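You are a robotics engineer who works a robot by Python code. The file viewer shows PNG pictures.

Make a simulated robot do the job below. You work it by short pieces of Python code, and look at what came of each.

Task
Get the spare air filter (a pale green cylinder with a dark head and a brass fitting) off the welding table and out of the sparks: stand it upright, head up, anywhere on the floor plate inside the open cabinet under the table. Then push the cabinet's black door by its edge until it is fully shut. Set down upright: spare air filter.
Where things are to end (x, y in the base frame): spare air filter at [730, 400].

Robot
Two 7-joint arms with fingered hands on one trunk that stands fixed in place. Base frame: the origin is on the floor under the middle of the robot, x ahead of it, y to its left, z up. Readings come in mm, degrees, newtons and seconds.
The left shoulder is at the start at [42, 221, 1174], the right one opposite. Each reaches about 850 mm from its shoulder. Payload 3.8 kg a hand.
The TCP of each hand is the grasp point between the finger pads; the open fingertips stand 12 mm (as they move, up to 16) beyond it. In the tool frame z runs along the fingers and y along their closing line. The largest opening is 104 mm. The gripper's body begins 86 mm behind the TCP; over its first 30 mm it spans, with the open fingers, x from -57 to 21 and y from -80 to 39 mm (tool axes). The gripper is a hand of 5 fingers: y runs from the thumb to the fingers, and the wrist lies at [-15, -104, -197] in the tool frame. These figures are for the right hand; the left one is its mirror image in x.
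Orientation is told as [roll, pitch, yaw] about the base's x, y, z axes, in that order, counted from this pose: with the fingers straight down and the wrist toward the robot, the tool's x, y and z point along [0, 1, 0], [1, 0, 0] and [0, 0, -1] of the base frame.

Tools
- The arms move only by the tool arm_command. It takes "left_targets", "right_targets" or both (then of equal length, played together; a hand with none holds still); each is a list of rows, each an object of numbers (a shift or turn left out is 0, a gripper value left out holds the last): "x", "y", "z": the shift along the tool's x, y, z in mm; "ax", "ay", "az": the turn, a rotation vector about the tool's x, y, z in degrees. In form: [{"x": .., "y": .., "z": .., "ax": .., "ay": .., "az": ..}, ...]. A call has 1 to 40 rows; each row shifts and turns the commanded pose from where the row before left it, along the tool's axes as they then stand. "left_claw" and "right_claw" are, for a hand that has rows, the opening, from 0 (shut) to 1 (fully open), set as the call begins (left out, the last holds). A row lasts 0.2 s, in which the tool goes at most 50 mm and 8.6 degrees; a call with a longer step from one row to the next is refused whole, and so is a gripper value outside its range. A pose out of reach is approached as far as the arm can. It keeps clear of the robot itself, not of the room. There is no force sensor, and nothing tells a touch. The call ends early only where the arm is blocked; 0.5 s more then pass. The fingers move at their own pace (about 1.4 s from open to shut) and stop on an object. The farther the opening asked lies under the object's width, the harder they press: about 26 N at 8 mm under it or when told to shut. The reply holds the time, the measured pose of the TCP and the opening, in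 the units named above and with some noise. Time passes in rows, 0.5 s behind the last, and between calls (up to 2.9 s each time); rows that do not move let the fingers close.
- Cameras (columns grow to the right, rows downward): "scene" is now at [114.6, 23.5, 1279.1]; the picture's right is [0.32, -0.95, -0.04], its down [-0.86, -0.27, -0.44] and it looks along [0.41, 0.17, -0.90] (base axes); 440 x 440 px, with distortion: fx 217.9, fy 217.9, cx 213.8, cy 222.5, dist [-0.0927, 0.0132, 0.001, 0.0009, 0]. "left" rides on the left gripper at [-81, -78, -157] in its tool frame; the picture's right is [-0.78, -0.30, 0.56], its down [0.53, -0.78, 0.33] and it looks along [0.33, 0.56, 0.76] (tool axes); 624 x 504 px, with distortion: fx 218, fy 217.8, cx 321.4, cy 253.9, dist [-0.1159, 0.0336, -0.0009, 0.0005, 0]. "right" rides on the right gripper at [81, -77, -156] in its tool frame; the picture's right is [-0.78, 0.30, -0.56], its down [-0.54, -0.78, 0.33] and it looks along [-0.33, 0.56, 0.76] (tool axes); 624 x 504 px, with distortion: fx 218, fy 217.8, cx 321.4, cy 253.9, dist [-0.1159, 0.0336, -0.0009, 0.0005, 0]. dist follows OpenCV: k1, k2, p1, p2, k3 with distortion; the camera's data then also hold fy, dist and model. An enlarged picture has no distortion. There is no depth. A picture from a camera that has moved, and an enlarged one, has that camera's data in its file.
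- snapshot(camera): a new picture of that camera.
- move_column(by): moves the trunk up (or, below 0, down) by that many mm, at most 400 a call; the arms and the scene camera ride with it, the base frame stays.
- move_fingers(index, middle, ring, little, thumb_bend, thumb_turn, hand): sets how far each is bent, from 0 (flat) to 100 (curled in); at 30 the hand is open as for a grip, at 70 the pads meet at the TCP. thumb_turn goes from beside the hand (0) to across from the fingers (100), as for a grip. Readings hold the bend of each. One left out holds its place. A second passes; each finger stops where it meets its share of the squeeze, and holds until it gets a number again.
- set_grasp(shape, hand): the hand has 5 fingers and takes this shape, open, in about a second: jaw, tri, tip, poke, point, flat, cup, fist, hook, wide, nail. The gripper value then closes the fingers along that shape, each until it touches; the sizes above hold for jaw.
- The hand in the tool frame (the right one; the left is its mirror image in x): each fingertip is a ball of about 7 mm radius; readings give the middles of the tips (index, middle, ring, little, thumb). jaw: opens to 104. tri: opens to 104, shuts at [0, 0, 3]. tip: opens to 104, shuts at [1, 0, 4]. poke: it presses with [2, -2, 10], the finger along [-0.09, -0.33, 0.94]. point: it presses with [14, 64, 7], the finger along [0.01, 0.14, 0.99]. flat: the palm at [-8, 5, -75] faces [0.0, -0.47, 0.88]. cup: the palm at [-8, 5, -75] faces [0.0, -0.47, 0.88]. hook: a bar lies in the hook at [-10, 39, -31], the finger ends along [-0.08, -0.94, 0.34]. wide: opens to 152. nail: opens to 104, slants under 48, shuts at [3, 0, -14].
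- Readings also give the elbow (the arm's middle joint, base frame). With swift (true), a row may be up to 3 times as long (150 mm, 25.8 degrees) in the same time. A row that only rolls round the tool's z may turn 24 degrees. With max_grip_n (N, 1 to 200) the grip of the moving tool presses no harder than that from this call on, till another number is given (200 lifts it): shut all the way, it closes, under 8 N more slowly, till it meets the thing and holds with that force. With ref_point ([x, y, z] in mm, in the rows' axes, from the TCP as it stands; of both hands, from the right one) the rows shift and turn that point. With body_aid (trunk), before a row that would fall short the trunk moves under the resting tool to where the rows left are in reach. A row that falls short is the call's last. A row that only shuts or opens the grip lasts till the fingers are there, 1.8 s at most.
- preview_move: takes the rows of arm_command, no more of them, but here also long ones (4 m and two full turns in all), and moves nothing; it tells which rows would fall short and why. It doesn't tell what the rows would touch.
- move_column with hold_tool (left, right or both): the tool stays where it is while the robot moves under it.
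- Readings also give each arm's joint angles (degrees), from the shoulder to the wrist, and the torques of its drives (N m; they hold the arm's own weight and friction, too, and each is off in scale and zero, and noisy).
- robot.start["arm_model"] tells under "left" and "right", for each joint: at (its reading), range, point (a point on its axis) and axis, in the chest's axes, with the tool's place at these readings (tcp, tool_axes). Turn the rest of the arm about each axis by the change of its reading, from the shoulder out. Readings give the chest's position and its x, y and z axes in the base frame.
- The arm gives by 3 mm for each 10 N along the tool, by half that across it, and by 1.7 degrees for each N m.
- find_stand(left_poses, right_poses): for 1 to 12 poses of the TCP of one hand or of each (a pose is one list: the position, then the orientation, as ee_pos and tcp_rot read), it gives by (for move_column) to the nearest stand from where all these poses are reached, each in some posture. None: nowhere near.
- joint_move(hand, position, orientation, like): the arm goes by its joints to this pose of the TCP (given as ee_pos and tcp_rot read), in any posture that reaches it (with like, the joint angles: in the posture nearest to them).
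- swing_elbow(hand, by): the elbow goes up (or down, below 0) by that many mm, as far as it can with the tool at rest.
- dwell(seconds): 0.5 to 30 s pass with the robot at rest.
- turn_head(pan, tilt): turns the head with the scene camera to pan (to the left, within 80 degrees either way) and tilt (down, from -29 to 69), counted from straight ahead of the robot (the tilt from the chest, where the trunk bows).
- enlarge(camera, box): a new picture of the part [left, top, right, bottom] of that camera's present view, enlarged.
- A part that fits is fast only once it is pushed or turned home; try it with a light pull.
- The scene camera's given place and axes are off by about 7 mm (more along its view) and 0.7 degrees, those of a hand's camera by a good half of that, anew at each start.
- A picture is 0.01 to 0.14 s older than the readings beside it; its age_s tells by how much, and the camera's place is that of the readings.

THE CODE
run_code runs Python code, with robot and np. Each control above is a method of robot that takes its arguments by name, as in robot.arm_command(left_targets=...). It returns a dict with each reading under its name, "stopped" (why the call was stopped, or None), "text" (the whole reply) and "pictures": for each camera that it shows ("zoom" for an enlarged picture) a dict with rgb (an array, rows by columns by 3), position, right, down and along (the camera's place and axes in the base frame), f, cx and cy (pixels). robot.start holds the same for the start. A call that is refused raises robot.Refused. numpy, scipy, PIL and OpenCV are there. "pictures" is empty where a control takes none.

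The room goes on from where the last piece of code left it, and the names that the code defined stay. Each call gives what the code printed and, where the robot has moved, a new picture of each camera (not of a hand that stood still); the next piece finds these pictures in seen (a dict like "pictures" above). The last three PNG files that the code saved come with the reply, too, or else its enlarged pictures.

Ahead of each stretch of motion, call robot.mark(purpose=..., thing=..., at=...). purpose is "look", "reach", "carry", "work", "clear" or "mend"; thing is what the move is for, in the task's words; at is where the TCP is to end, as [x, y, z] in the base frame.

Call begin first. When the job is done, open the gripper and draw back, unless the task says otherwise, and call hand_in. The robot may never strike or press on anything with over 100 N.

Request:
begin()

```text
The code runs in /workdir/runs/start0.
time_s: 0.0
left_ee_pos: [369.5, 425.5, 1065.6]
left_tcp_rot: [0.0, -0.1, 0.0]
left_grip_width: 103.7
left_shape: jaw
left_bend: [30.0, 30.0, 30.0, 30.0, 30.0, 97.0]
left_fingertips: [[-6.4, 58.0, 3.4], [11.4, 58.9, 3.7], [27.5, 59.6, -0.3], [43.2, 57.2, -19.1], [-0.3, -58.7, 1.7]]
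left_joint angles: [-5.6, 57.5, 49.4, 128.2, 71.0, -99.2, 11.7]
left_joint torques: [5.09, 10.17, 5.33, 1.24, -0.08, 0.98, -0.02]
left_elbow: [29.6, 475.5, 1035.0]
right_ee_pos: [426.2, 62.7, 1060.9]
right_tcp_rot: [0.0, 0.0, 0.0]
right_grip_width: 103.6
right_shape: jaw
right_bend: [30.0, 30.0, 30.0, 30.0, 30.0, 97.0]
right_fingertips: [[5.8, 57.9, 2.9], [-11.1, 59.4, 3.9], [-27.5, 59.1, 0.3], [-43.0, 57.2, -19.5], [0.6, -58.8, 1.1]]
right_joint angles: [99.9, 16.3, -78.7, 112.0, -119.9, 102.0, -90.8]
right_joint torques: [15.19, 0.61, 7.83, -0.47, -0.54, 0.04, 0.01]
right_elbow: [330.7, -276.6, 1195.5]
trunk travel left (down, up): [-250.0, 206.0]
chest position: [3.7, 0.5, 1178.0]
chest axes: [[0.9936, 0.0004, -0.1129], [-0.0004, 1.0, -0.0001], [0.1129, 0.0002, 0.9936]]
head pan, tilt: [18.5, 57.9]
at 0 s; pictures: scene, right, left
```

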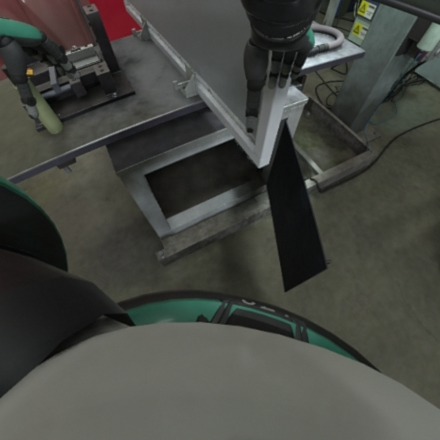

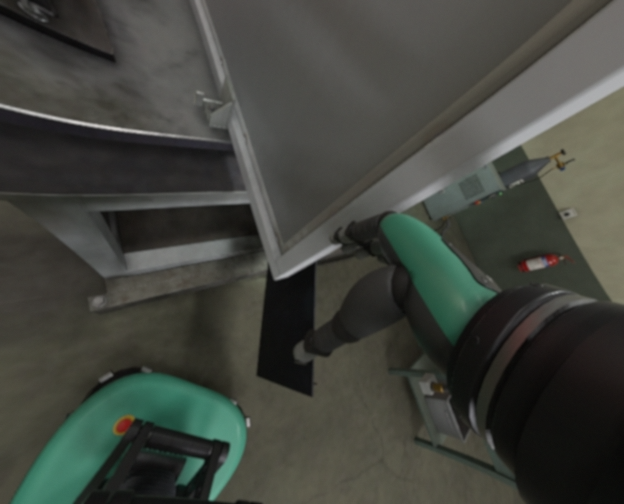

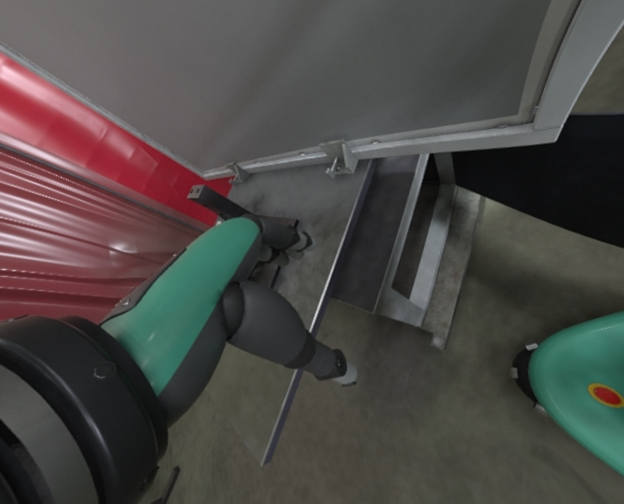

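```python
import json
from PIL import Image
s=robot.start
print(s.keys())
for k,v in s['pictures'].items():
    print(k,{a:(b if a!='rgb' else b.shape) for a,b in v.items()})
print(json.dumps(s['arm_model'],default=lambda x:np.array(x).tolist()))
r=robot.enlarge(camera='scene',box=[0,0,150,150])
r=robot.enlarge(camera='scene',box=[90,80,340,330])
print(r['text'])
```

```text
dict_keys(['stopped', 'text', 'time_s', 'left_ee_pos', 'left_tcp_rot', 'left_grip_width', 'left_shape', 'left_bend', 'left_fingertips', 'left_joint angles', 'left_joint torques', 'left_elbow', 'right_ee_pos', 'right_tcp_rot', 'right_grip_width', 'right_shape', 'right_bend', 'right_fingertips', 'right_joint angles', 'right_joint torques', 'right_elbow', 'trunk travel left (down, up)', 'chest position', 'chest axes', 'head pan, tilt', 'pictures', 'arm_model'])
scene {'position': array([ 114.6,   23.5, 1279.1]), 'right': array([ 0.3153, -0.9483, -0.0357]), 'down': array([-0.8581, -0.2689, -0.4374]), 'along': array([ 0.4052,  0.1686, -0.8986]), 'f': 217.9, 'cx': 213.8, 'cy': 222.5, 'fy': 217.9, 'dist': array([-0.0927,  0.0132,  0.001 ,  0.0009,  0.    ]), 'model': 'radial', 'age_s': 0.025, 'rgb': (440, 440, 3)}
right {'position': array([ 348.4,  145.1, 1217.1]), 'right': array([ 0.297 , -0.776 ,  0.5564]), 'down': array([-0.7767, -0.5353, -0.332 ]), 'along': array([ 0.5555, -0.3337, -0.7617]), 'f': 218.0, 'cx': 321.4, 'cy': 253.9, 'fy': 217.8, 'dist': array([-0.1159,  0.0336, -0.0009,  0.0005,  0.    ]), 'model': 'radial', 'age_s': 0.049, 'rgb': (504, 624, 3)}
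left {'position': array([ 292.1,  343.9, 1224. ]), 'right': array([-0.2966, -0.776 , -0.5567]), 'down': array([-0.777 ,  0.535 , -0.3318]), 'along': array([ 0.5553,  0.3342, -0.7616]), 'f': 218.0, 'cx': 321.4, 'cy': 253.9, 'fy': 217.8, 'dist': array([-0.1159,  0.0336, -0.0009,  0.0005,  0.    ]), 'model': 'radial', 'age_s': 0.03, 'rgb': (504, 624, 3)}
{"left": {"at": [-5.6, 57.46, 49.38, 128.16, 71.0, -99.24, 11.68], "range": [[-66.0, 170.0], [-23.0, 147.0], [-147.0, 147.0], [2.0, 144.0], [-164.0, 164.0], [-115.0, 115.0], [-172.0, 172.0]], "point": [[39.7, 151.9, 0.3], [39.7, 221.0, 0.3], [35.2, 294.8, -46.6], [45.5, 479.2, -139.1], [119.2, 485.3, -59.0], [251.0, 440.7, 115.4], [288.8, 440.7, 75.4]], "axis": [[0.0, -1.0, -0.0001], [0.9953, 0.0, -0.0973], [0.0524, -0.8431, 0.5352], [0.7021, -0.35, -0.6201], [-0.5908, 0.2, -0.7817], [-0.1475, -0.9792, -0.1391], [-0.6881, 0.0006, 0.7256]], "slides": [false, false, false, false, false, false, false], "tcp": [377.0, 425.6, -68.8], "tool_axes": [[0.0005, 1.0, -0.0003], [0.9936, -0.0005, 0.1128], [0.1128, -0.0003, -0.9936]]}, "right": {"at": [99.93, 16.33, -78.71, 112.01, -119.89, 102.05, -90.8], "range": [[-66.0, 170.0], [-23.0, 147.0], [-147.0, 147.0], [2.0, 144.0], [-164.0, 164.0], [-115.0, 115.0], [-172.0, 172.0]], "point": [[39.7, -152.2, 0.2], [39.8, -221.2, 0.2], [122.6, -245.9, 14.7], [322.8, -275.5, 55.7], [337.3, -170.2, 79.8], [307.5, 47.9, 115.7], [345.3, 47.9, 75.7]], "axis": [[0.0, -1.0, -0.0001], [0.1726, 0.0001, -0.985], [0.9453, -0.2811, 0.1656], [-0.2234, -0.188, 0.9564], [-0.1339, 0.9779, 0.1609], [-0.7257, 0.0138, -0.6878], [0.6879, 0.0001, -0.7258]], "slides": [false, false, false, false, false, false, false], "tcp": [433.5, 63.0, -68.6], "tool_axes": [[-0.0002, 1.0, 0.0], [0.9936, 0.0002, 0.1126], [0.1126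, 0.0, -0.9936]]}}
1.63 times; it has an f, cx and cy of its own
at 0 s; pictures: 002_zoom.png, 003_zoom.png
```

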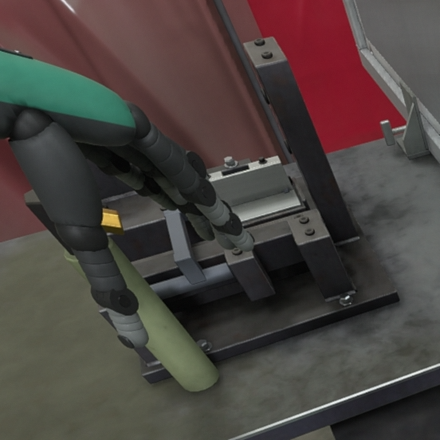

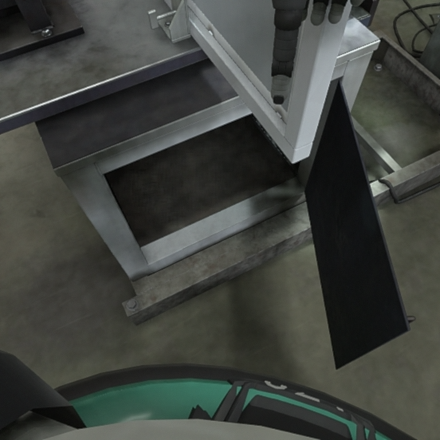

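```python
import cv2
P={}
P['s0']=s['pictures']['scene'];P['l0']=s['pictures']['left'];P['r0']=s['pictures']['right']
def save(p,name,k=2):
    im=Image.fromarray(p['rgb']); im=im.resize((im.width*k,im.height*k),Image.LANCZOS); im.save(name)
save(P['s0'],'a.png');save(P['l0'],'b.png');save(P['r0'],'c.png')
```

```text
at 0 s; pictures: a.png, b.png, c.png
```

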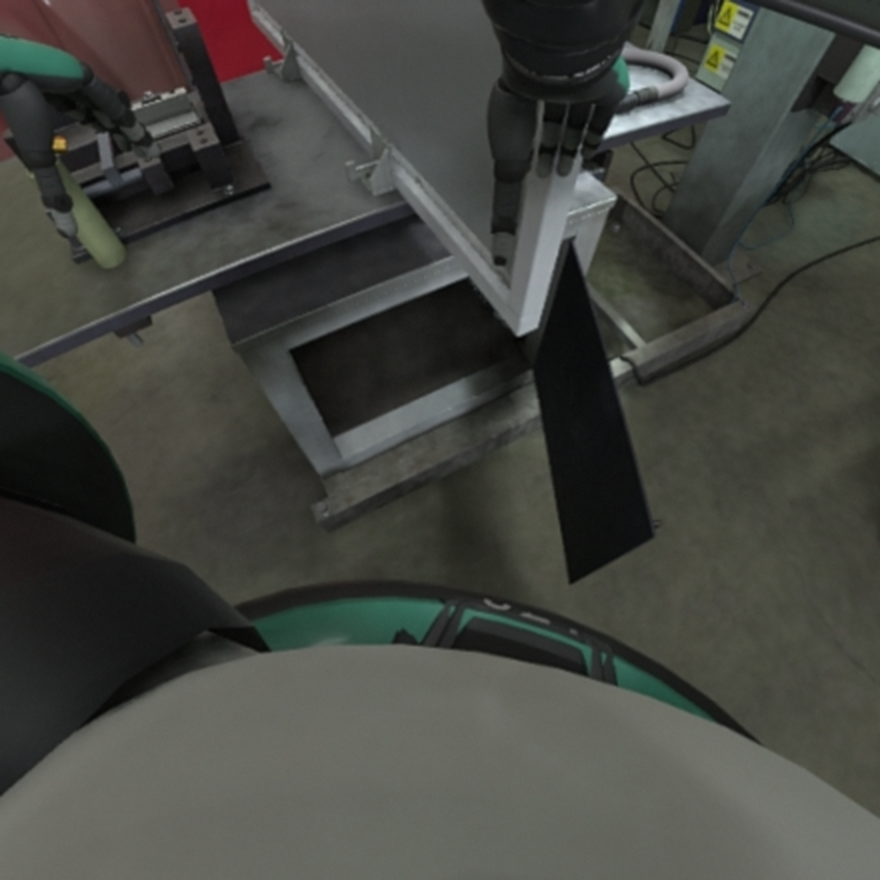

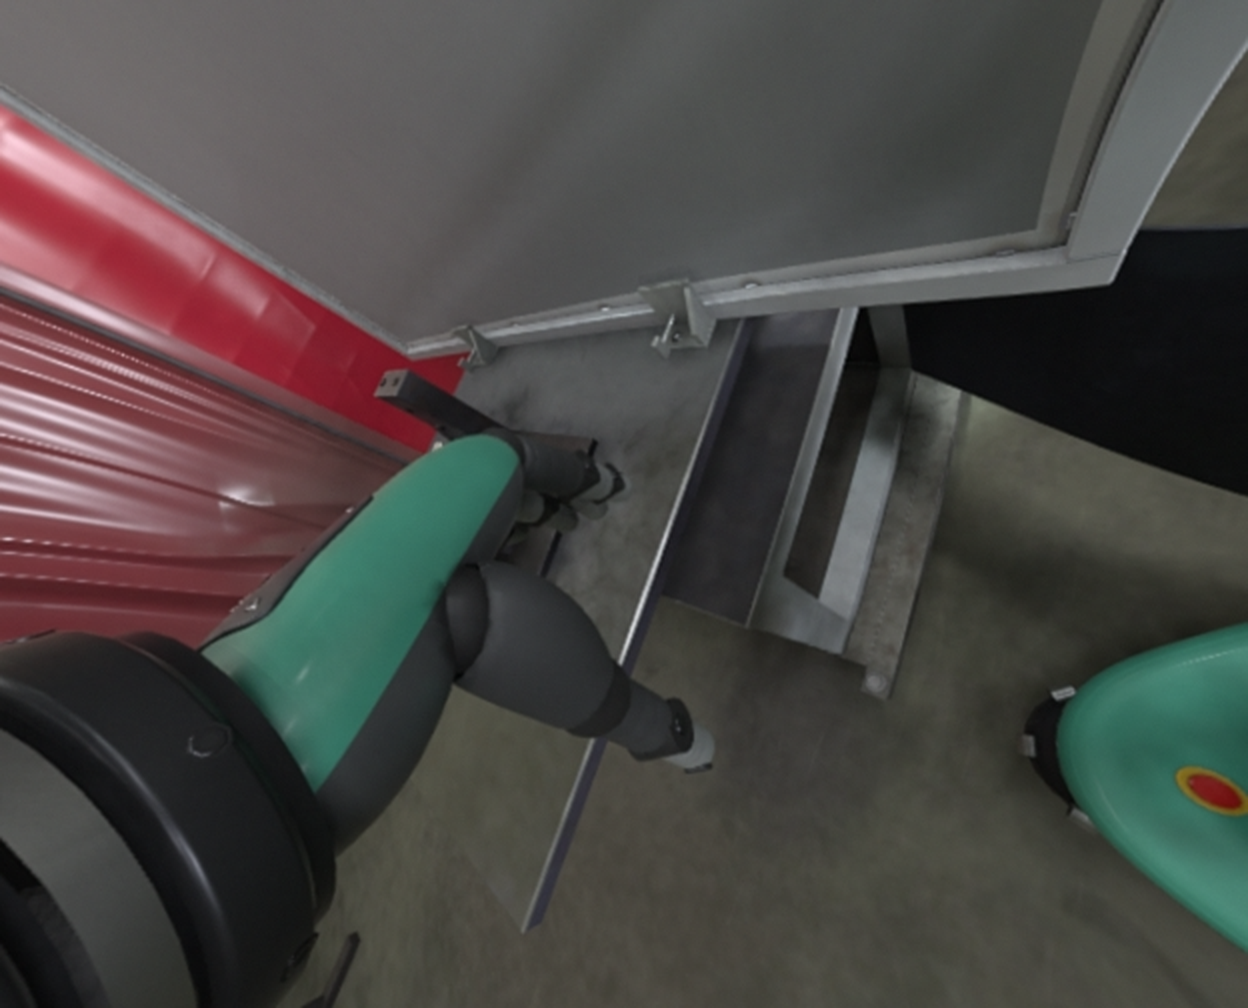

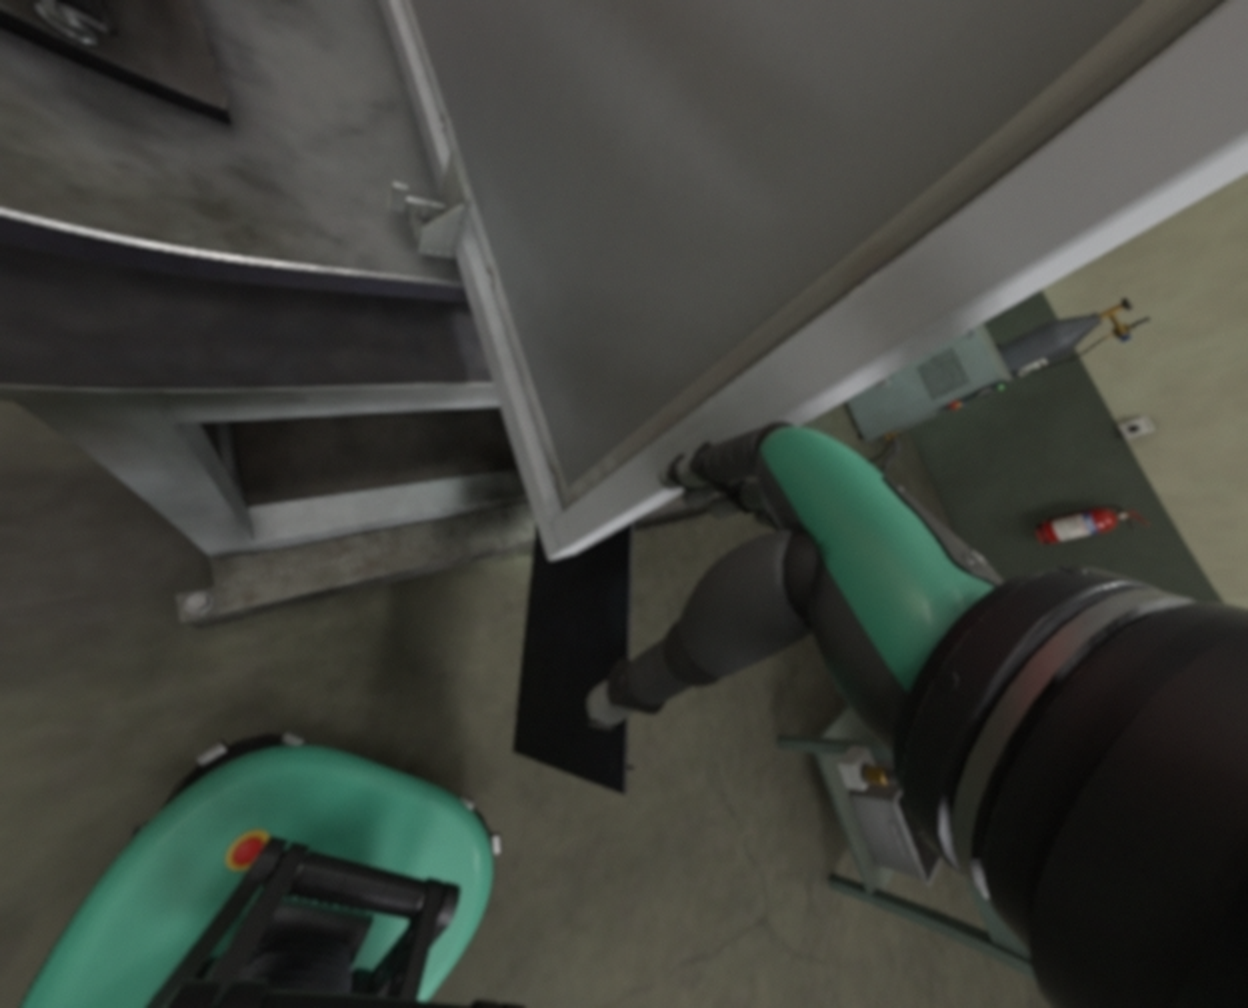

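```python
from scipy.spatial.transform import Rotation as Rot
np.set_printoptions(precision=1,suppress=True,linewidth=160)
def Kd(p):
    K=np.array([[p['f'],0,p['cx']],[0,p.get('fy',p['f']),p['cy']],[0,0,1.]])
    d=np.array(p['dist'],float) if p.get('dist') is not None else np.zeros(5)
    return K,d
def Rc(p): return np.array([p['right'],p['down'],p['along']],float).T
def ray(p,u,v):
    K,d=Kd(p)
    x=cv2.undistortPointsIter(np.array([[[u,v]]],float),K,d,None,None,(3,100,1e-9))[0,0]
    r=Rc(p)@np.array([x[0],x[1],1]); return np.array(p['position'],float),r/np.linalg.norm(r)
def proj(p,X):
    K,d=Kd(p); X=np.atleast_2d(np.array(X,float))
    Y=(X-p['position'])@Rc(p)
    uv=cv2.projectPoints(Y,np.zeros(3),np.zeros(3),K,d)[0][:,0]
    uv[Y[:,2]<=0]=np.nan
    return uv
def tri(obs):
    A=np.zeros((3,3));b=np.zeros(3);rs=[ray(*o) for o in obs]
    for o,d in rs:
        M=np.eye(3)-np.outer(d,d);A+=M;b+=M@o
    X=np.linalg.solve(A,b)
    return X,np.array([np.linalg.norm(np.cross(X-o,d)) for o,d in rs])
def onpl(p,u,v,ax,val):
    o,d=ray(p,u,v); return o+d*(val-o[ax])/d[ax]
def T2(**k):
    return tri([(P[n],(uv[0]-.5)/2,(uv[1]-.5)/2) for n,uv in k.items()])
print('divider corner',T2(s0=(521,335),l0=(1113,284),r0=(551,560)))
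print('cab BL',T2(s0=(322,476),l0=(842,655),r0=(211,556)))
print('cab TL',T2(s0=(233,346),l0=(748,626)))
print('open TL',T2(s0=(291,350),l0=(783,575),r0=(200,423)))
print('open BL',T2(s0=(333,438),l0=(820,598),r0=(247,507)))
print('bolt',T2(s0=(320,511),l0=(877,682),r0=(197,605)))
print('door bo',T2(s0=(570,583),r0=(514,750)))
print('door to',T2(s0=(654,537),r0=(625,792)))
print('door bh',T2(s0=(535,368),l0=(912,370)))
print('plate corner',T2(s0=(270,186),l0=(597,442),r0=(230,120)))
print('post',T2(s0=(181,17),l0=(392,383)))
print('clamp',T2(s0=(350,165),l0=(655,343),r0=(396,185)))
r=robot.enlarge(camera='scene',box=[0,50,100,150]);P['z1']=r['pictures']['zoom']
r=robot.enlarge(camera='scene',box=[130,110,290,270]);P['z2']=r['pictures']['zoom']
r=robot.enlarge(camera='right',box=[60,160,300,340]);P['z3']=r['pictures']['zoom']
```

```text
divider corner (array([516. ,  43.6, 814.3]), array([3.2, 9.6, 6.6]))
cab BL (array([440.1, 488.2, 151.6]), array([ 3.5, 13.2, 11.8]))
cab TL (array([427.2, 483.5, 743.8]), array([4.6, 4.6]))
open TL (array([503.4, 436.5, 650.6]), array([ 8.5, 15.8, 15.9]))
open BL (array([535.4, 465.3, 247.3]), array([11.2,  7.1,  7.4]))
bolt (array([355.8, 456.2, 126.3]), array([ 8.5,  8.1, 13.3]))
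door bo (array([ 357.3, -217.6,  197.2]), array([2.7, 2.7]))
door to (array([ 353.3, -219.5,  659.6]), array([1.5, 1.5]))
door bh (array([900.4,   3.9, 246.5]), array([6.7, 6.7]))
plate corner (array([759.3, 564.8, 797.8]), array([6.4, 3.8, 6.6]))
post (array([ 869.7,  727. , 1029.6]), array([0.4, 0.4]))
clamp (array([793.2, 407.2, 841.5]), array([3.4, 1.2, 3.8]))
at 0 s; pictures: 004_zoom.png, 005_zoom.png, 006_zoom.png
```

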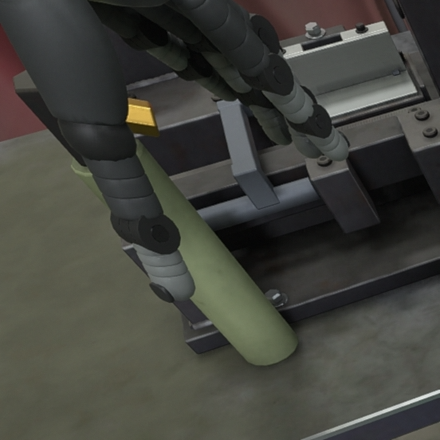

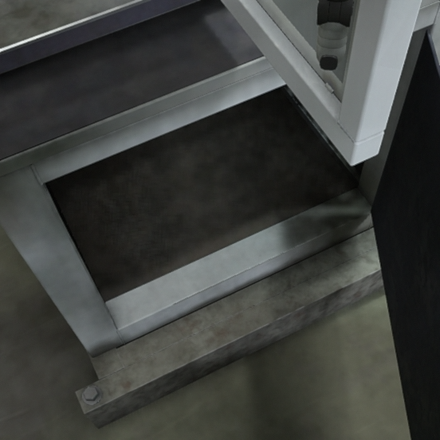

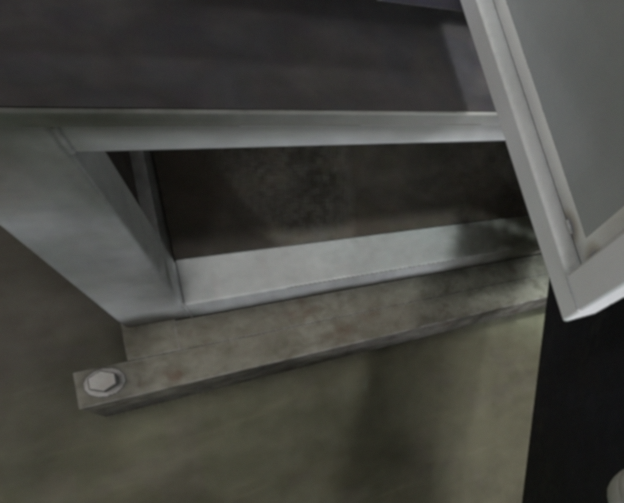

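```python
def pl(n,uv,z,k=2):
    return onpl(P[n],(uv[0]+.5)/k-.5,(uv[1]+.5)/k-.5,2,z)
for z in (780,800):
  print('z',z)
  for n,pts in dict(s0=[(20,357),(213,274),(408,203),(610,139),(730,101),(111,257)],l0=[(525,927),(600,700),(660,560),(738,325)],r0=[(0,210),(230,258),(460,286)]).items():
    print(n,[pl(n,q,z) for q in pts])
for z in (700,740):
  print('z',z)
  for n,pts in dict(s0=[(233,346),(450,258),(615,199)],l0=[(748,626),(842,310)],r0=[(20,388),(490,383)]).items():
    print(n,[pl(n,q,z) for q in pts])
for z in (150,200):
  print('z',z)
  for n,pts in dict(s0=[(322,476),(535,380)],l0=[(842,655),(915,375)],r0=[(211,556),(525,500)]).items():
    print(n,[pl(n,q,z) for q in pts])
```

```text
z 780
s0 [array([293. , 810.5, 780. ]), array([538.3, 569.3, 780. ]), array([797.1, 308.3, 780. ]), array([1129.7,  -20.2,  780. ]), array([1413.5, -276.8,  780. ]), array([532.4, 799.6, 780. ])]
l0 [array([207.4, 876.1, 780. ]), array([414.2, 684. , 780. ]), array([535.9, 542.6, 780. ]), array([785. , 302.6, 780. ])]
r0 [array([553.5, 541.2, 780. ]), array([631.9, 461.8, 780. ]), array([791. , 300.8, 780. ])]
z 800
s0 [array([285.9, 779. , 800. ]), array([521.3, 547.5, 800. ]), array([769.8, 296.9, 800. ]), array([1089. ,  -18.4,  800. ]), array([1361.5, -264.8,  800. ]), array([515.7, 768.5, 800. ])]
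l0 [array([211.2, 852.1, 800. ]), array([408.7, 668.7, 800. ]), array([524.9, 533.7, 800. ]), array([762.8, 304.4, 800. ])]
r0 [array([544.1, 523. , 800. ]), array([618.9, 447.3, 800. ]), array([770.7, 293.7, 800. ])]
z 700
s0 [array([457.4, 519.2, 700. ]), array([766.4, 218.1, 700. ]), array([1050. ,  -63.3,  700. ])]
l0 [array([435.1, 498.6, 700. ]), array([764.7, 168.9, 700. ])]
r0 [array([458.3, 494.6, 700. ]), array([753.5, 206.9, 700. ])]
z 740
s0 [array([433.7, 484.9, 740. ]), array([721.3, 204.7, 740. ]), array([985.4, -57.3, 740. ])]
l0 [array([424.2, 486.8, 740. ]), array([728.6, 182.2, 740. ])]
r0 [array([449.8, 467.5, 740. ]), array([722.2, 202.1, 740. ])]
z 150
s0 [array([442.7, 492.1, 150. ]), array([937.6, -10. , 150. ])]
l0 [array([427.1, 489.4, 150. ]), array([935.1, -21.9, 150. ])]
r0 [array([451.5, 485. , 150. ]), array([923.4,  14.6, 150. ])]
z 200
s0 [array([428.2, 471.3, 200. ]), array([901.2,  -8.5, 200. ])]
l0 [array([420.8, 482.6, 200. ]), array([905.2,  -4.9, 200. ])]
r0 [array([446.6, 469.1, 200. ]), array([896.4,  20.7, 200. ])]
at 0 s; pictures: none, as the robot has not moved
```

```python
robot.mark(purpose='look',thing='spare air filter',at=[369.5,425.5,1065.6])
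r=robot.turn_head(pan=42,tilt=32)
print(r['text'])
P['s1']=r['pictures']['scene'] if 'scene' in r['pictures'] else robot.snapshot(camera='scene')['pictures']['scene']
print({a:b for a,b in P['s1'].items() if a!='rgb'})
save(P['s1'],'a.png')
```

```text
time_s: 1.3
left_ee_pos: [369.6, 425.4, 1065.6]
left_tcp_rot: [0.0, -0.1, 0.0]
left_grip_width: 103.7
left_shape: jaw
left_bend: [30.0, 30.0, 30.0, 30.0, 30.0, 97.0]
left_fingertips: [[-6.4, 58.0, 3.4], [11.4, 58.9, 3.7], [27.5, 59.6, -0.3], [43.2, 57.2, -19.1], [-0.3, -58.7, 1.7]]
left_joint angles: [-5.6, 57.5, 49.4, 128.2, 71.0, -99.2, 11.7]
left_joint torques: [5.21, 10.11, 5.33, 1.15, -0.1, 0.97, 0.0]
left_elbow: [29.6, 475.5, 1035.0]
right_ee_pos: [426.2, 62.5, 1060.9]
right_tcp_rot: [0.0, 0.0, 0.0]
right_grip_width: 103.6
right_shape: jaw
right_bend: [30.0, 30.0, 30.0, 30.0, 30.0, 97.0]
right_fingertips: [[5.8, 57.9, 2.9], [-11.1, 59.4, 3.9], [-27.5, 59.1, 0.3], [-43.0, 57.2, -19.5], [0.6, -58.8, 1.1]]
right_joint angles: [99.9, 16.3, -78.7, 112.0, -119.9, 102.0, -90.8]
right_joint torques: [14.82, 0.93, 7.42, -0.26, -0.51, 0.1, -0.01]
right_elbow: [330.7, -276.6, 1195.5]
trunk travel left (down, up): [-250.0, 206.0]
chest position: [3.7, 0.6, 1178.0]
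chest axes: [[0.9936, 0.0, -0.1129], [0.0, 1.0, -0.0002], [0.1129, 0.0002, 0.9936]]
head pan, tilt: [41.9, 32.0]
{'position': array([ 121.2,   64.7, 1317.7]), 'right': array([ 0.7, -0.7, -0.1]), 'down': array([-0.5, -0.4, -0.8]), 'along': array([ 0.6,  0.6, -0.6]), 'f': 217.9, 'cx': 213.8, 'cy': 222.5, 'fy': 217.9, 'dist': array([-0.1,  0. ,  0. ,  0. ,  0. ]), 'model': 'radial', 'age_s': 0.029}
at 1 s; pictures: scene, a.png
```

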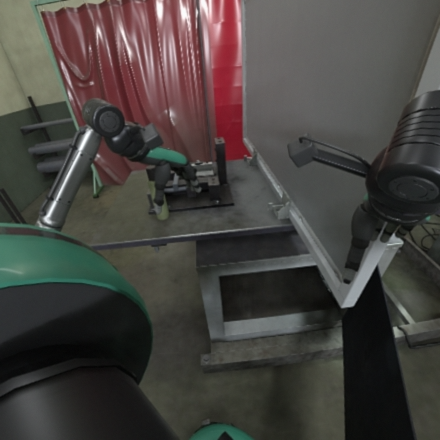

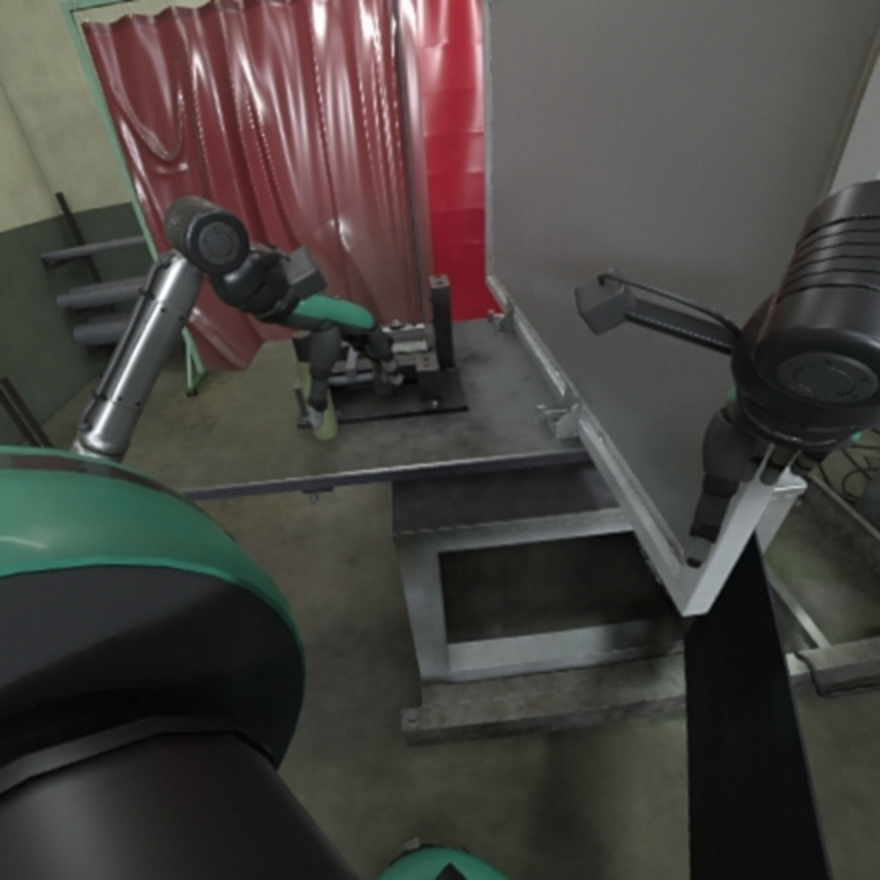

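```python
np.set_printoptions(precision=3,suppress=True,linewidth=160)
def Z(name,cam,box,k=2):
    r=robot.enlarge(camera=cam,box=box);P[name]=r['pictures']['zoom'];save(P[name],name+'.png',k);return P[name]
Z('z4','scene',[125,150,205,230]);Z('z5','scene',[190,225,370,385]);Z('z6','scene',[300,220,440,360])
print({a:b for a,b in P['z5'].items() if a!='rgb'},P['z5']['rgb'].shape)
np.set_printoptions(precision=1,suppress=True,linewidth=160)
```

```text
{'position': array([ 121.2,   64.7, 1317.7]), 'right': array([ 0.664, -0.744, -0.075]), 'down': array([-0.487, -0.354, -0.798]), 'along': array([ 0.567,  0.567, -0.597]), 'f': 485.3, 'cx': 56.0, 'cy': 17.4, 'age_s': 0.029} (440, 440, 3)
at 1 s; pictures: z4.png, z5.png, z6.png
```

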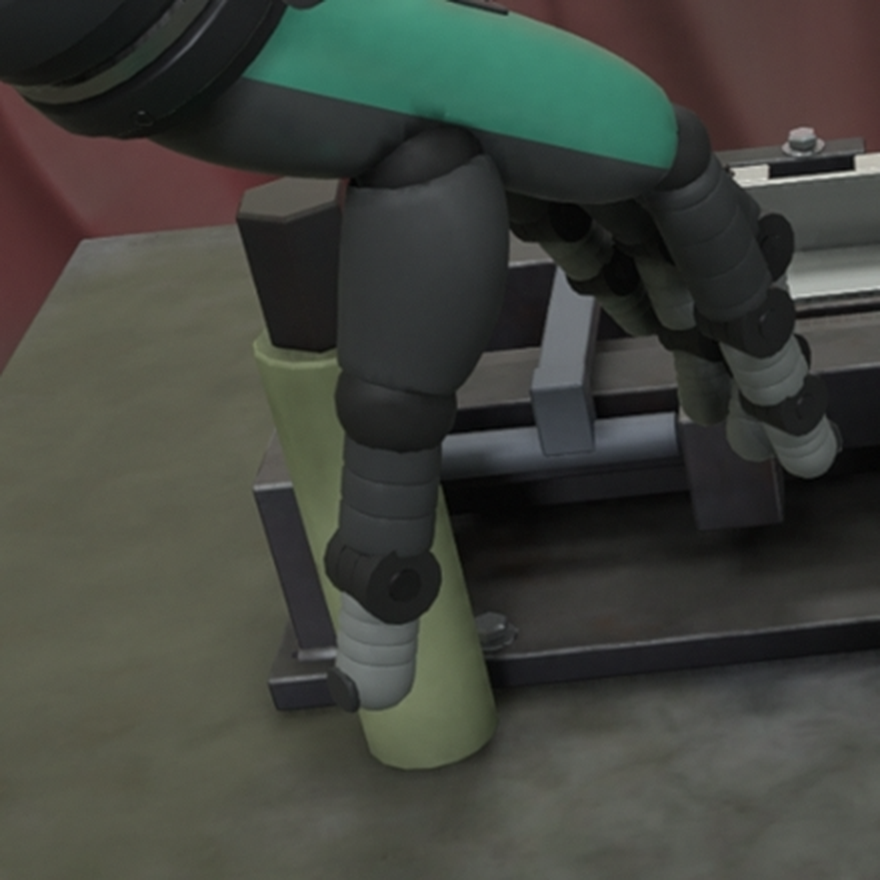

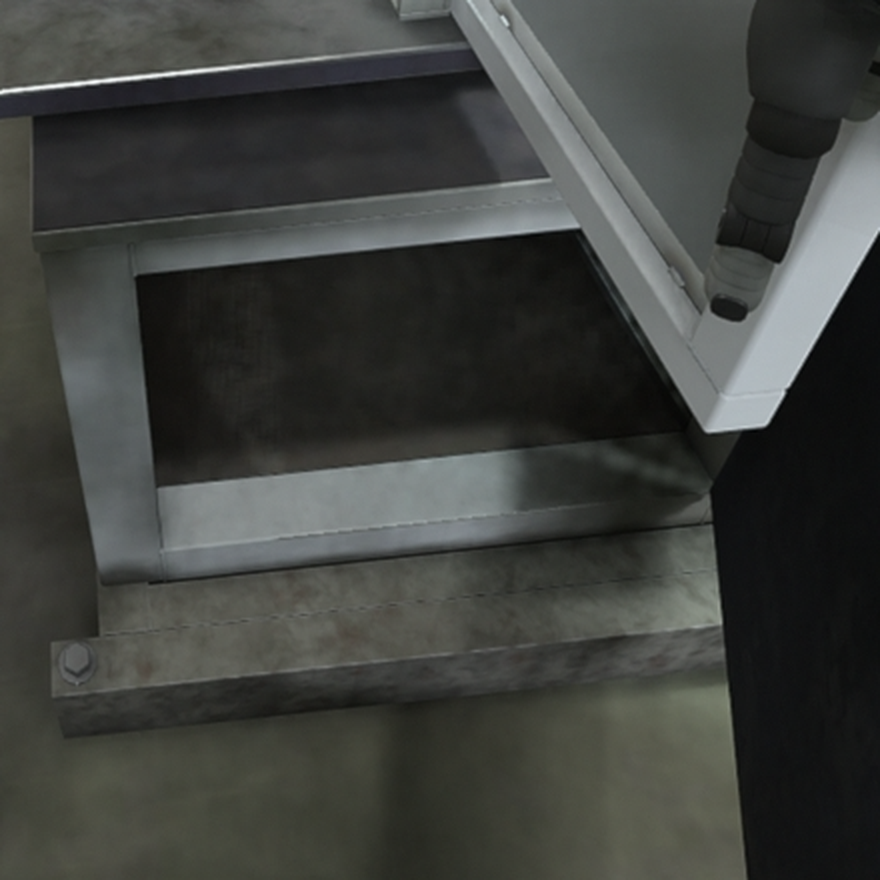

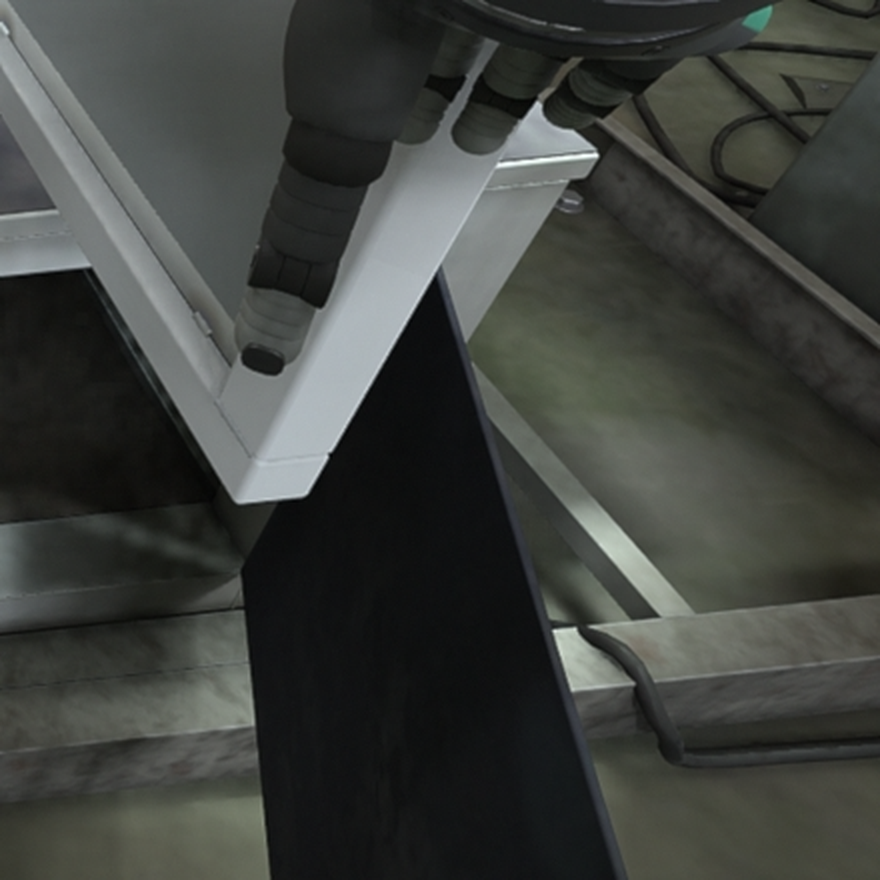

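```python
Z('z7','left',[360,140,500,360]);Z('z8','right',[70,170,290,330]);Z('z9','right',[230,240,350,410])
```

```text
at 1 s; pictures: z7.png, z8.png, z9.png
```

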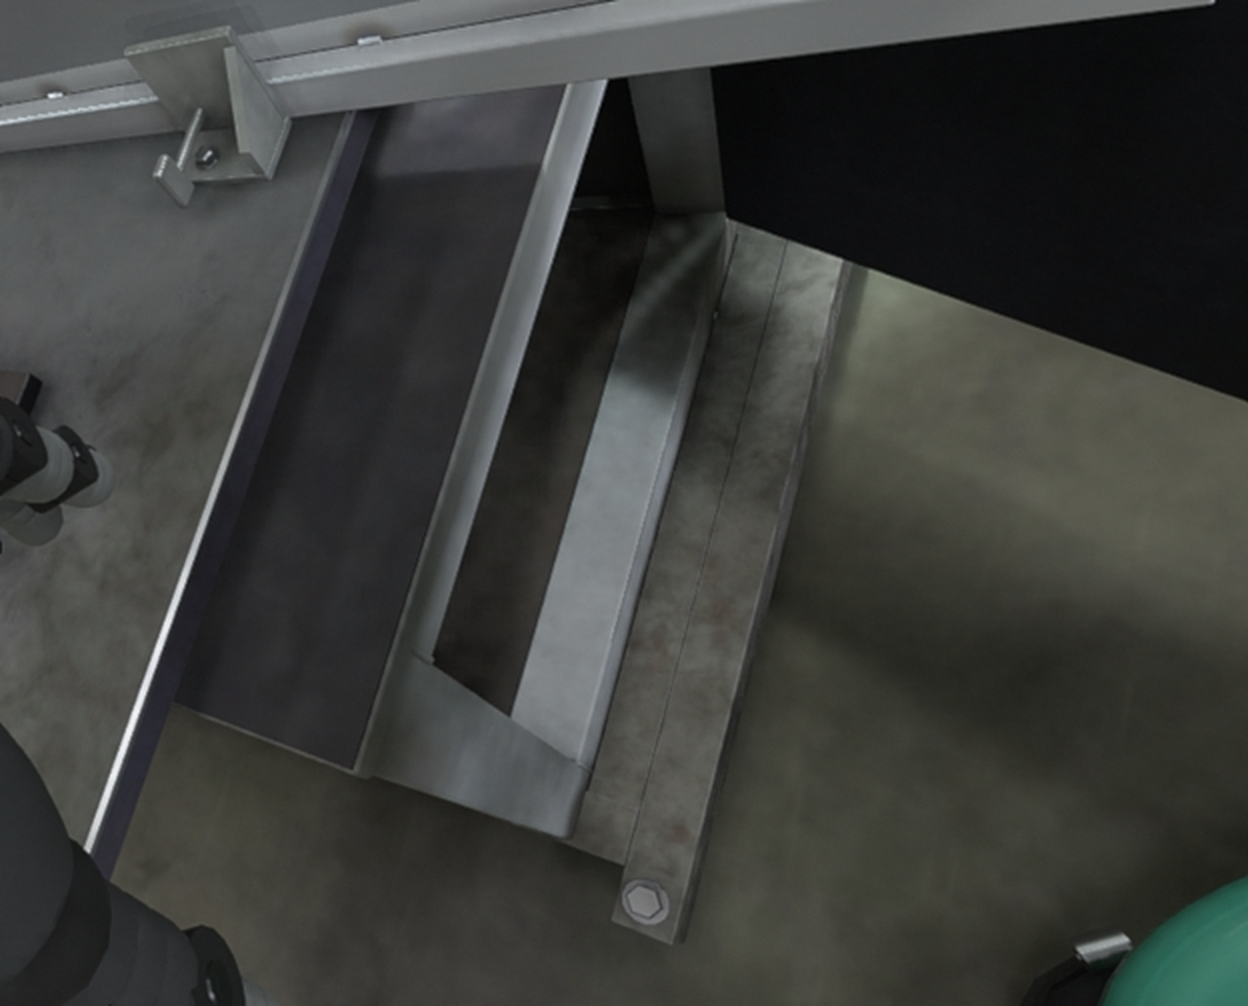

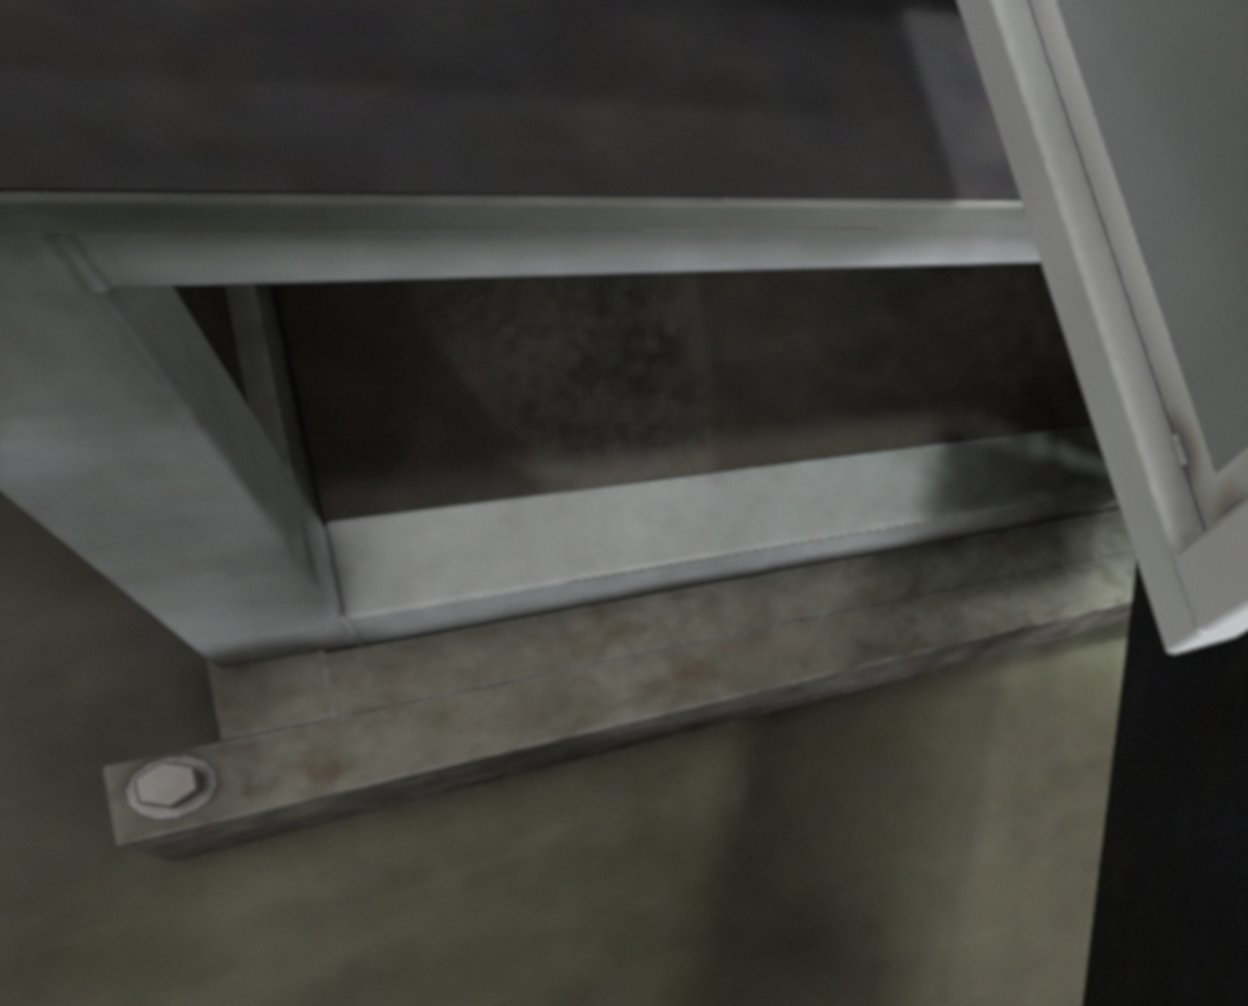

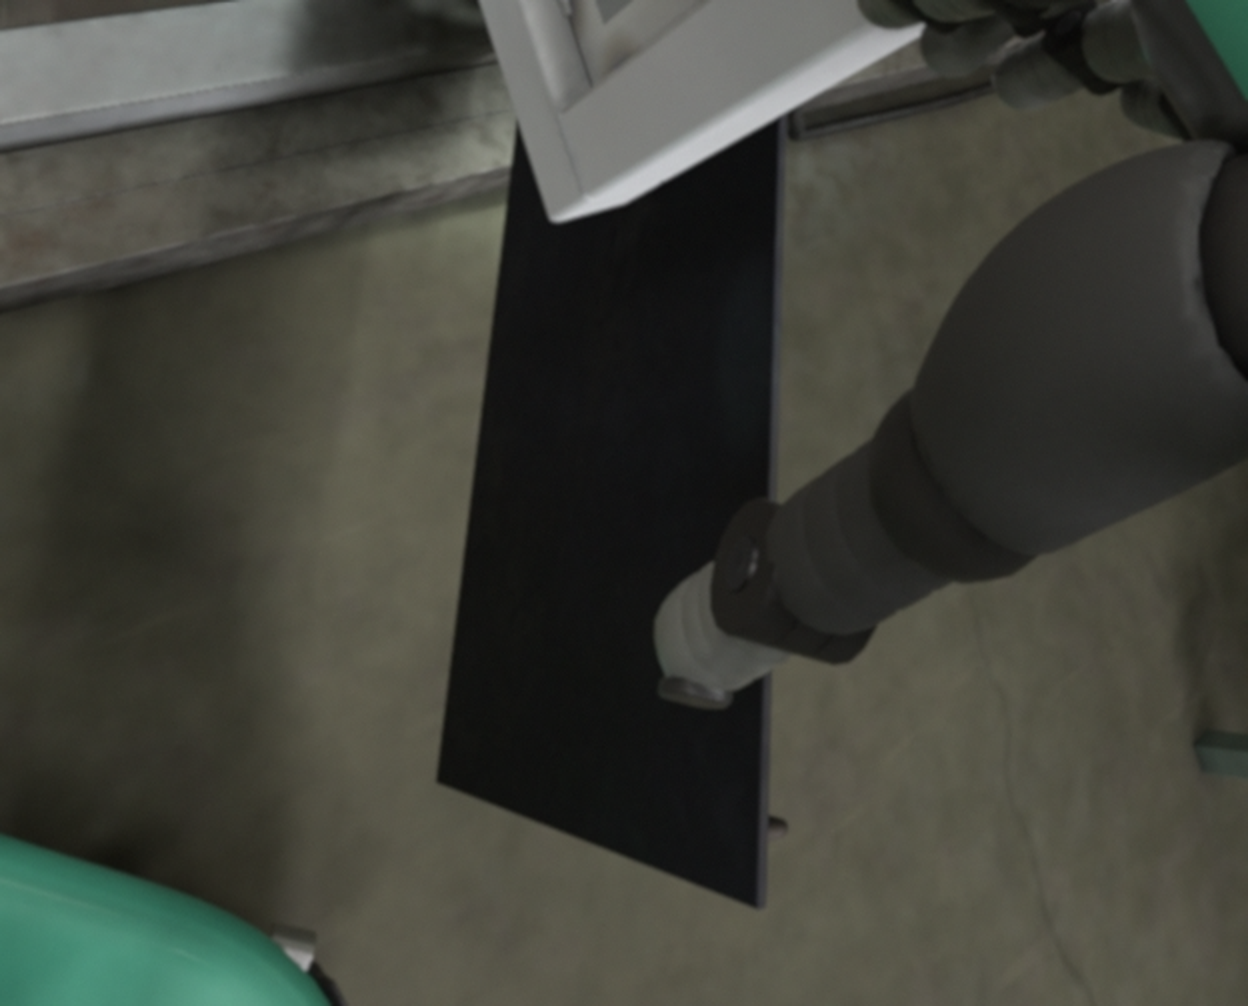

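```python
q=np.sqrt(.5)
def uw(X): X=np.array(X,float); return np.array([(X[0]-X[1])*q,(X[0]+X[1])*q,X[2]])
def xy(U): return np.array([(U[0]+U[1])*q,(U[1]-U[0])*q,U[2]])
def TT(name,**k):
    X,e=T2(**k); print(name,'xyz',X,'uwz',uw(X),'err',e); return X
TT('bolt',z5=(76,660),z7=(644,902),z8=(165,783))
TT('beam corner back',z5=(51,643),z7=(613,919),z8=(104,767))
TT('beam corner front',z5=(53,697),z7=(674,943),z8=(116,845))
TT('open TL',z5=(136,276),z7=(433,661),z8=(104,289))
TT('open BL front',z5=(162,550),z7=(579,765),z8=(343,617))
TT('cab TL',z5=(33,234),z7=(354,770))
TT('sill back R',z5=(686,430),z7=(652,212),z6=(215,502))
TT('sill front R',z5=(711,490),z7=(726,214),z6=(243,570))
TT('divider',z5=(706,432),z9=(553,222),z6=(238,503),l0=(1113,284))
TT('door bo',s0=(570,583),z9=(438,781))
TT('door to',s0=(654,537),z9=(760,908))
TT('knob',s0=(659,524),z9=(783,826))
TT('plate corner',s1=(467,406),s0=(270,184),z7=(30,374),r0=(228,111))
TT('filter base',s1=(326,432),s0=(111,257))
for z in (780,790,800):
    a=pl('z4',(430,768),z);print(z,a,uw(a), pl('z4',(366,735),z),pl('z4',(496,715),z))
```

```text
bolt xyz [362.8 455.7 133.4] uwz [-65.7 578.7 133.4] err [ 3.1 13.4 10.7]
beam corner back xyz [359.2 491.3 123.8] uwz [-93.4 601.4 123.8] err [ 3.4 12.7 10.5]
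beam corner front xyz [321.6 451.6 128.8] uwz [-91.9 546.7 128.8] err [ 3.2 12.9 10.2]
open TL xyz [490.6 433.4 671.7] uwz [ 40.4 653.4 671.7] err [ 5.7 10.2  7.7]
open BL front xyz [490.  433.3 203.5] uwz [ 40.1 652.9 203.5] err [ 4.4 14.3 11.1]
cab TL xyz [425.5 481.8 754.1] uwz [-39.8 641.5 754.1] err [4.9 4.9]
sill back R xyz [964.3  46.8 240.8] uwz [648.8 714.9 240.8] err [4.3 8.7 4.5]
sill front R xyz [897.8   5.6 256.2] uwz [630.9 638.8 256.2] err [3.4 7.4 4. ]
divider xyz [512.6  48.1 823.3] uwz [328.4 396.5 823.3] err [ 2.6  5.4  3.  10.8]
door bo xyz [ 353.9 -214.1  210.6] uwz [401.6  98.9 210.6] err [2. 2.]
door to xyz [ 350.2 -216.3  667.3] uwz [400.6  94.7 667.3] err [1.4 1.4]
knob xyz [ 384.2 -233.5  639.7] uwz [436.8 106.6 639.7] err [2.7 2.7]
plate corner xyz [760.3 566.3 806.3] uwz [137.2 938.1 806.3] err [7.6 3.5 3.4 7.5]
filter base xyz [513.5 761.4 804.7] uwz [-175.3  901.5  804.7] err [1.6 1.6]
780 [515.6 768.5 780. ] [-178.8  908.   780. ] [514.2 810.2 780. ] [556.3 776.3 780. ]
790 [508.3 755.4 790. ] [-174.7  893.6  790. ] [506.9 796.4 790. ] [548.2 763.  790. ]
800 [501.  742.3 800. ] [-170.7  879.2  800. ] [499.6 782.5 800. ] [540.1 749.8 800. ]
at 1 s; pictures: none, as the robot has not moved
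```

```python
def hz(n,uv,XY,k=2):
    o,d=ray(P[n],(uv[0]+.5)/k-.5,(uv[1]+.5)/k-.5)
    t=((np.array(XY)-o[:2])@d[:2])/(d[:2]@d[:2]); return o+t*d
F=[517,764]
print('green top',hz('z4',(254,348),F),'head top',hz('z4',(238,210),F),hz('z4',(295,198),F),'brass',hz('z1',(142,115),F,1))
R0=np.array([[0,1,0],[1,0,0],[0,0,-1.]]).T
def rpy2R(a): return Rot.from_euler('xyz',a,degrees=True).as_matrix()@R0
def R2rpy(R): return Rot.from_matrix(R@R0.T).as_euler('xyz',degrees=True)
def side(a,t=0):
    a=np.radians(a);t=np.radians(t)
    z=np.array([np.cos(a)*np.cos(t),np.sin(a)*np.cos(t),-np.sin(t)]);y=np.array([-np.sin(a),np.cos(a),0]);return np.array([np.cross(y,z),y,z]).T
def pose(p,R): return [float(v) for v in list(p)+list(R2rpy(R))]
print(side(0),R2rpy(side(0)))
for a in (-20,0,20,45):
  for t in (0,20,35):
    o=[]
    for p in ([517,764,930],[730,400,400],[730,400,340],[690,370,340]):
        r=robot.find_stand(left_poses=[pose(p,side(a,t))]); o.append(r.get('by',r['text']))
    print(a,t,o)
print(r)
```

```text
green top [495.2 775.5 973.5] head top [ 501.8  772.2 1023.3] [ 518.9  762.9 1023.5] brass [550.1 744.  984.9]
[[-0. -0.  1.]
 [ 0.  1.  0.]
 [-1.  0. -0.]] [-90.   0.  90.]
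-20 0 [-200.0, None, None, None]
-20 20 [-200.0, None, None, None]
-20 35 [-200.0, None, None, None]
0 0 [-200.0, None, None, None]
0 20 [-200.0, None, None, None]
0 35 [-200.0, None, None, None]
20 0 [-100.0, None, None, None]
20 20 [-100.0, None, None, None]
20 35 [-100.0, None, None, None]
45 0 [-200.0, None, None, None]
45 20 [-200.0, None, None, None]
45 35 [-200.0, None, None, None]
{'stopped': None, 'text': 'by: None', 'by': None, 'pictures': {}}
at 1 s; pictures: scene
```

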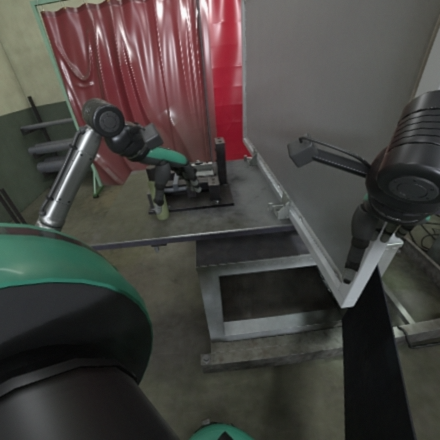

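```python
def FS(p,R):
    return robot.find_stand(left_poses=[pose(p,R)])['by']
import time
t0=time.time()
for a in (0,20,45):
  for t in (0,25,45,60,75,90):
    print(a,t,[FS([730,400,z],side(a,t)) for z in (380,420,460,500,560,620)])
print(time.time()-t0)
```

```text
0 0 [None, None, None, None, -200.0, -200.0]
0 25 [None, None, -200.0, -200.0, -200.0, -200.0]
0 45 [None, None, -200.0, -200.0, -200.0, -200.0]
0 60 [None, None, -200.0, -200.0, -200.0, -200.0]
0 75 [None, None, None, None, -200.0, -200.0]
0 90 [None, None, None, None, None, None]
20 0 [None, None, None, None, None, -200.0]
20 25 [None, None, None, None, -200.0, -200.0]
20 45 [None, None, None, -200.0, -200.0, -200.0]
20 60 [None, None, None, None, -200.0, -200.0]
20 75 [None, None, None, None, None, None]
20 90 [None, None, None, None, None, None]
45 0 [None, None, None, None, None, None]
45 25 [None, None, None, None, None, None]
45 45 [None, None, None, None, None, None]
45 60 [None, None, None, None, None, None]
45 75 [None, None, None, None, None, None]
45 90 [None, None, None, None, None, None]
17.645848274230957
at 1 s; pictures: scene
```

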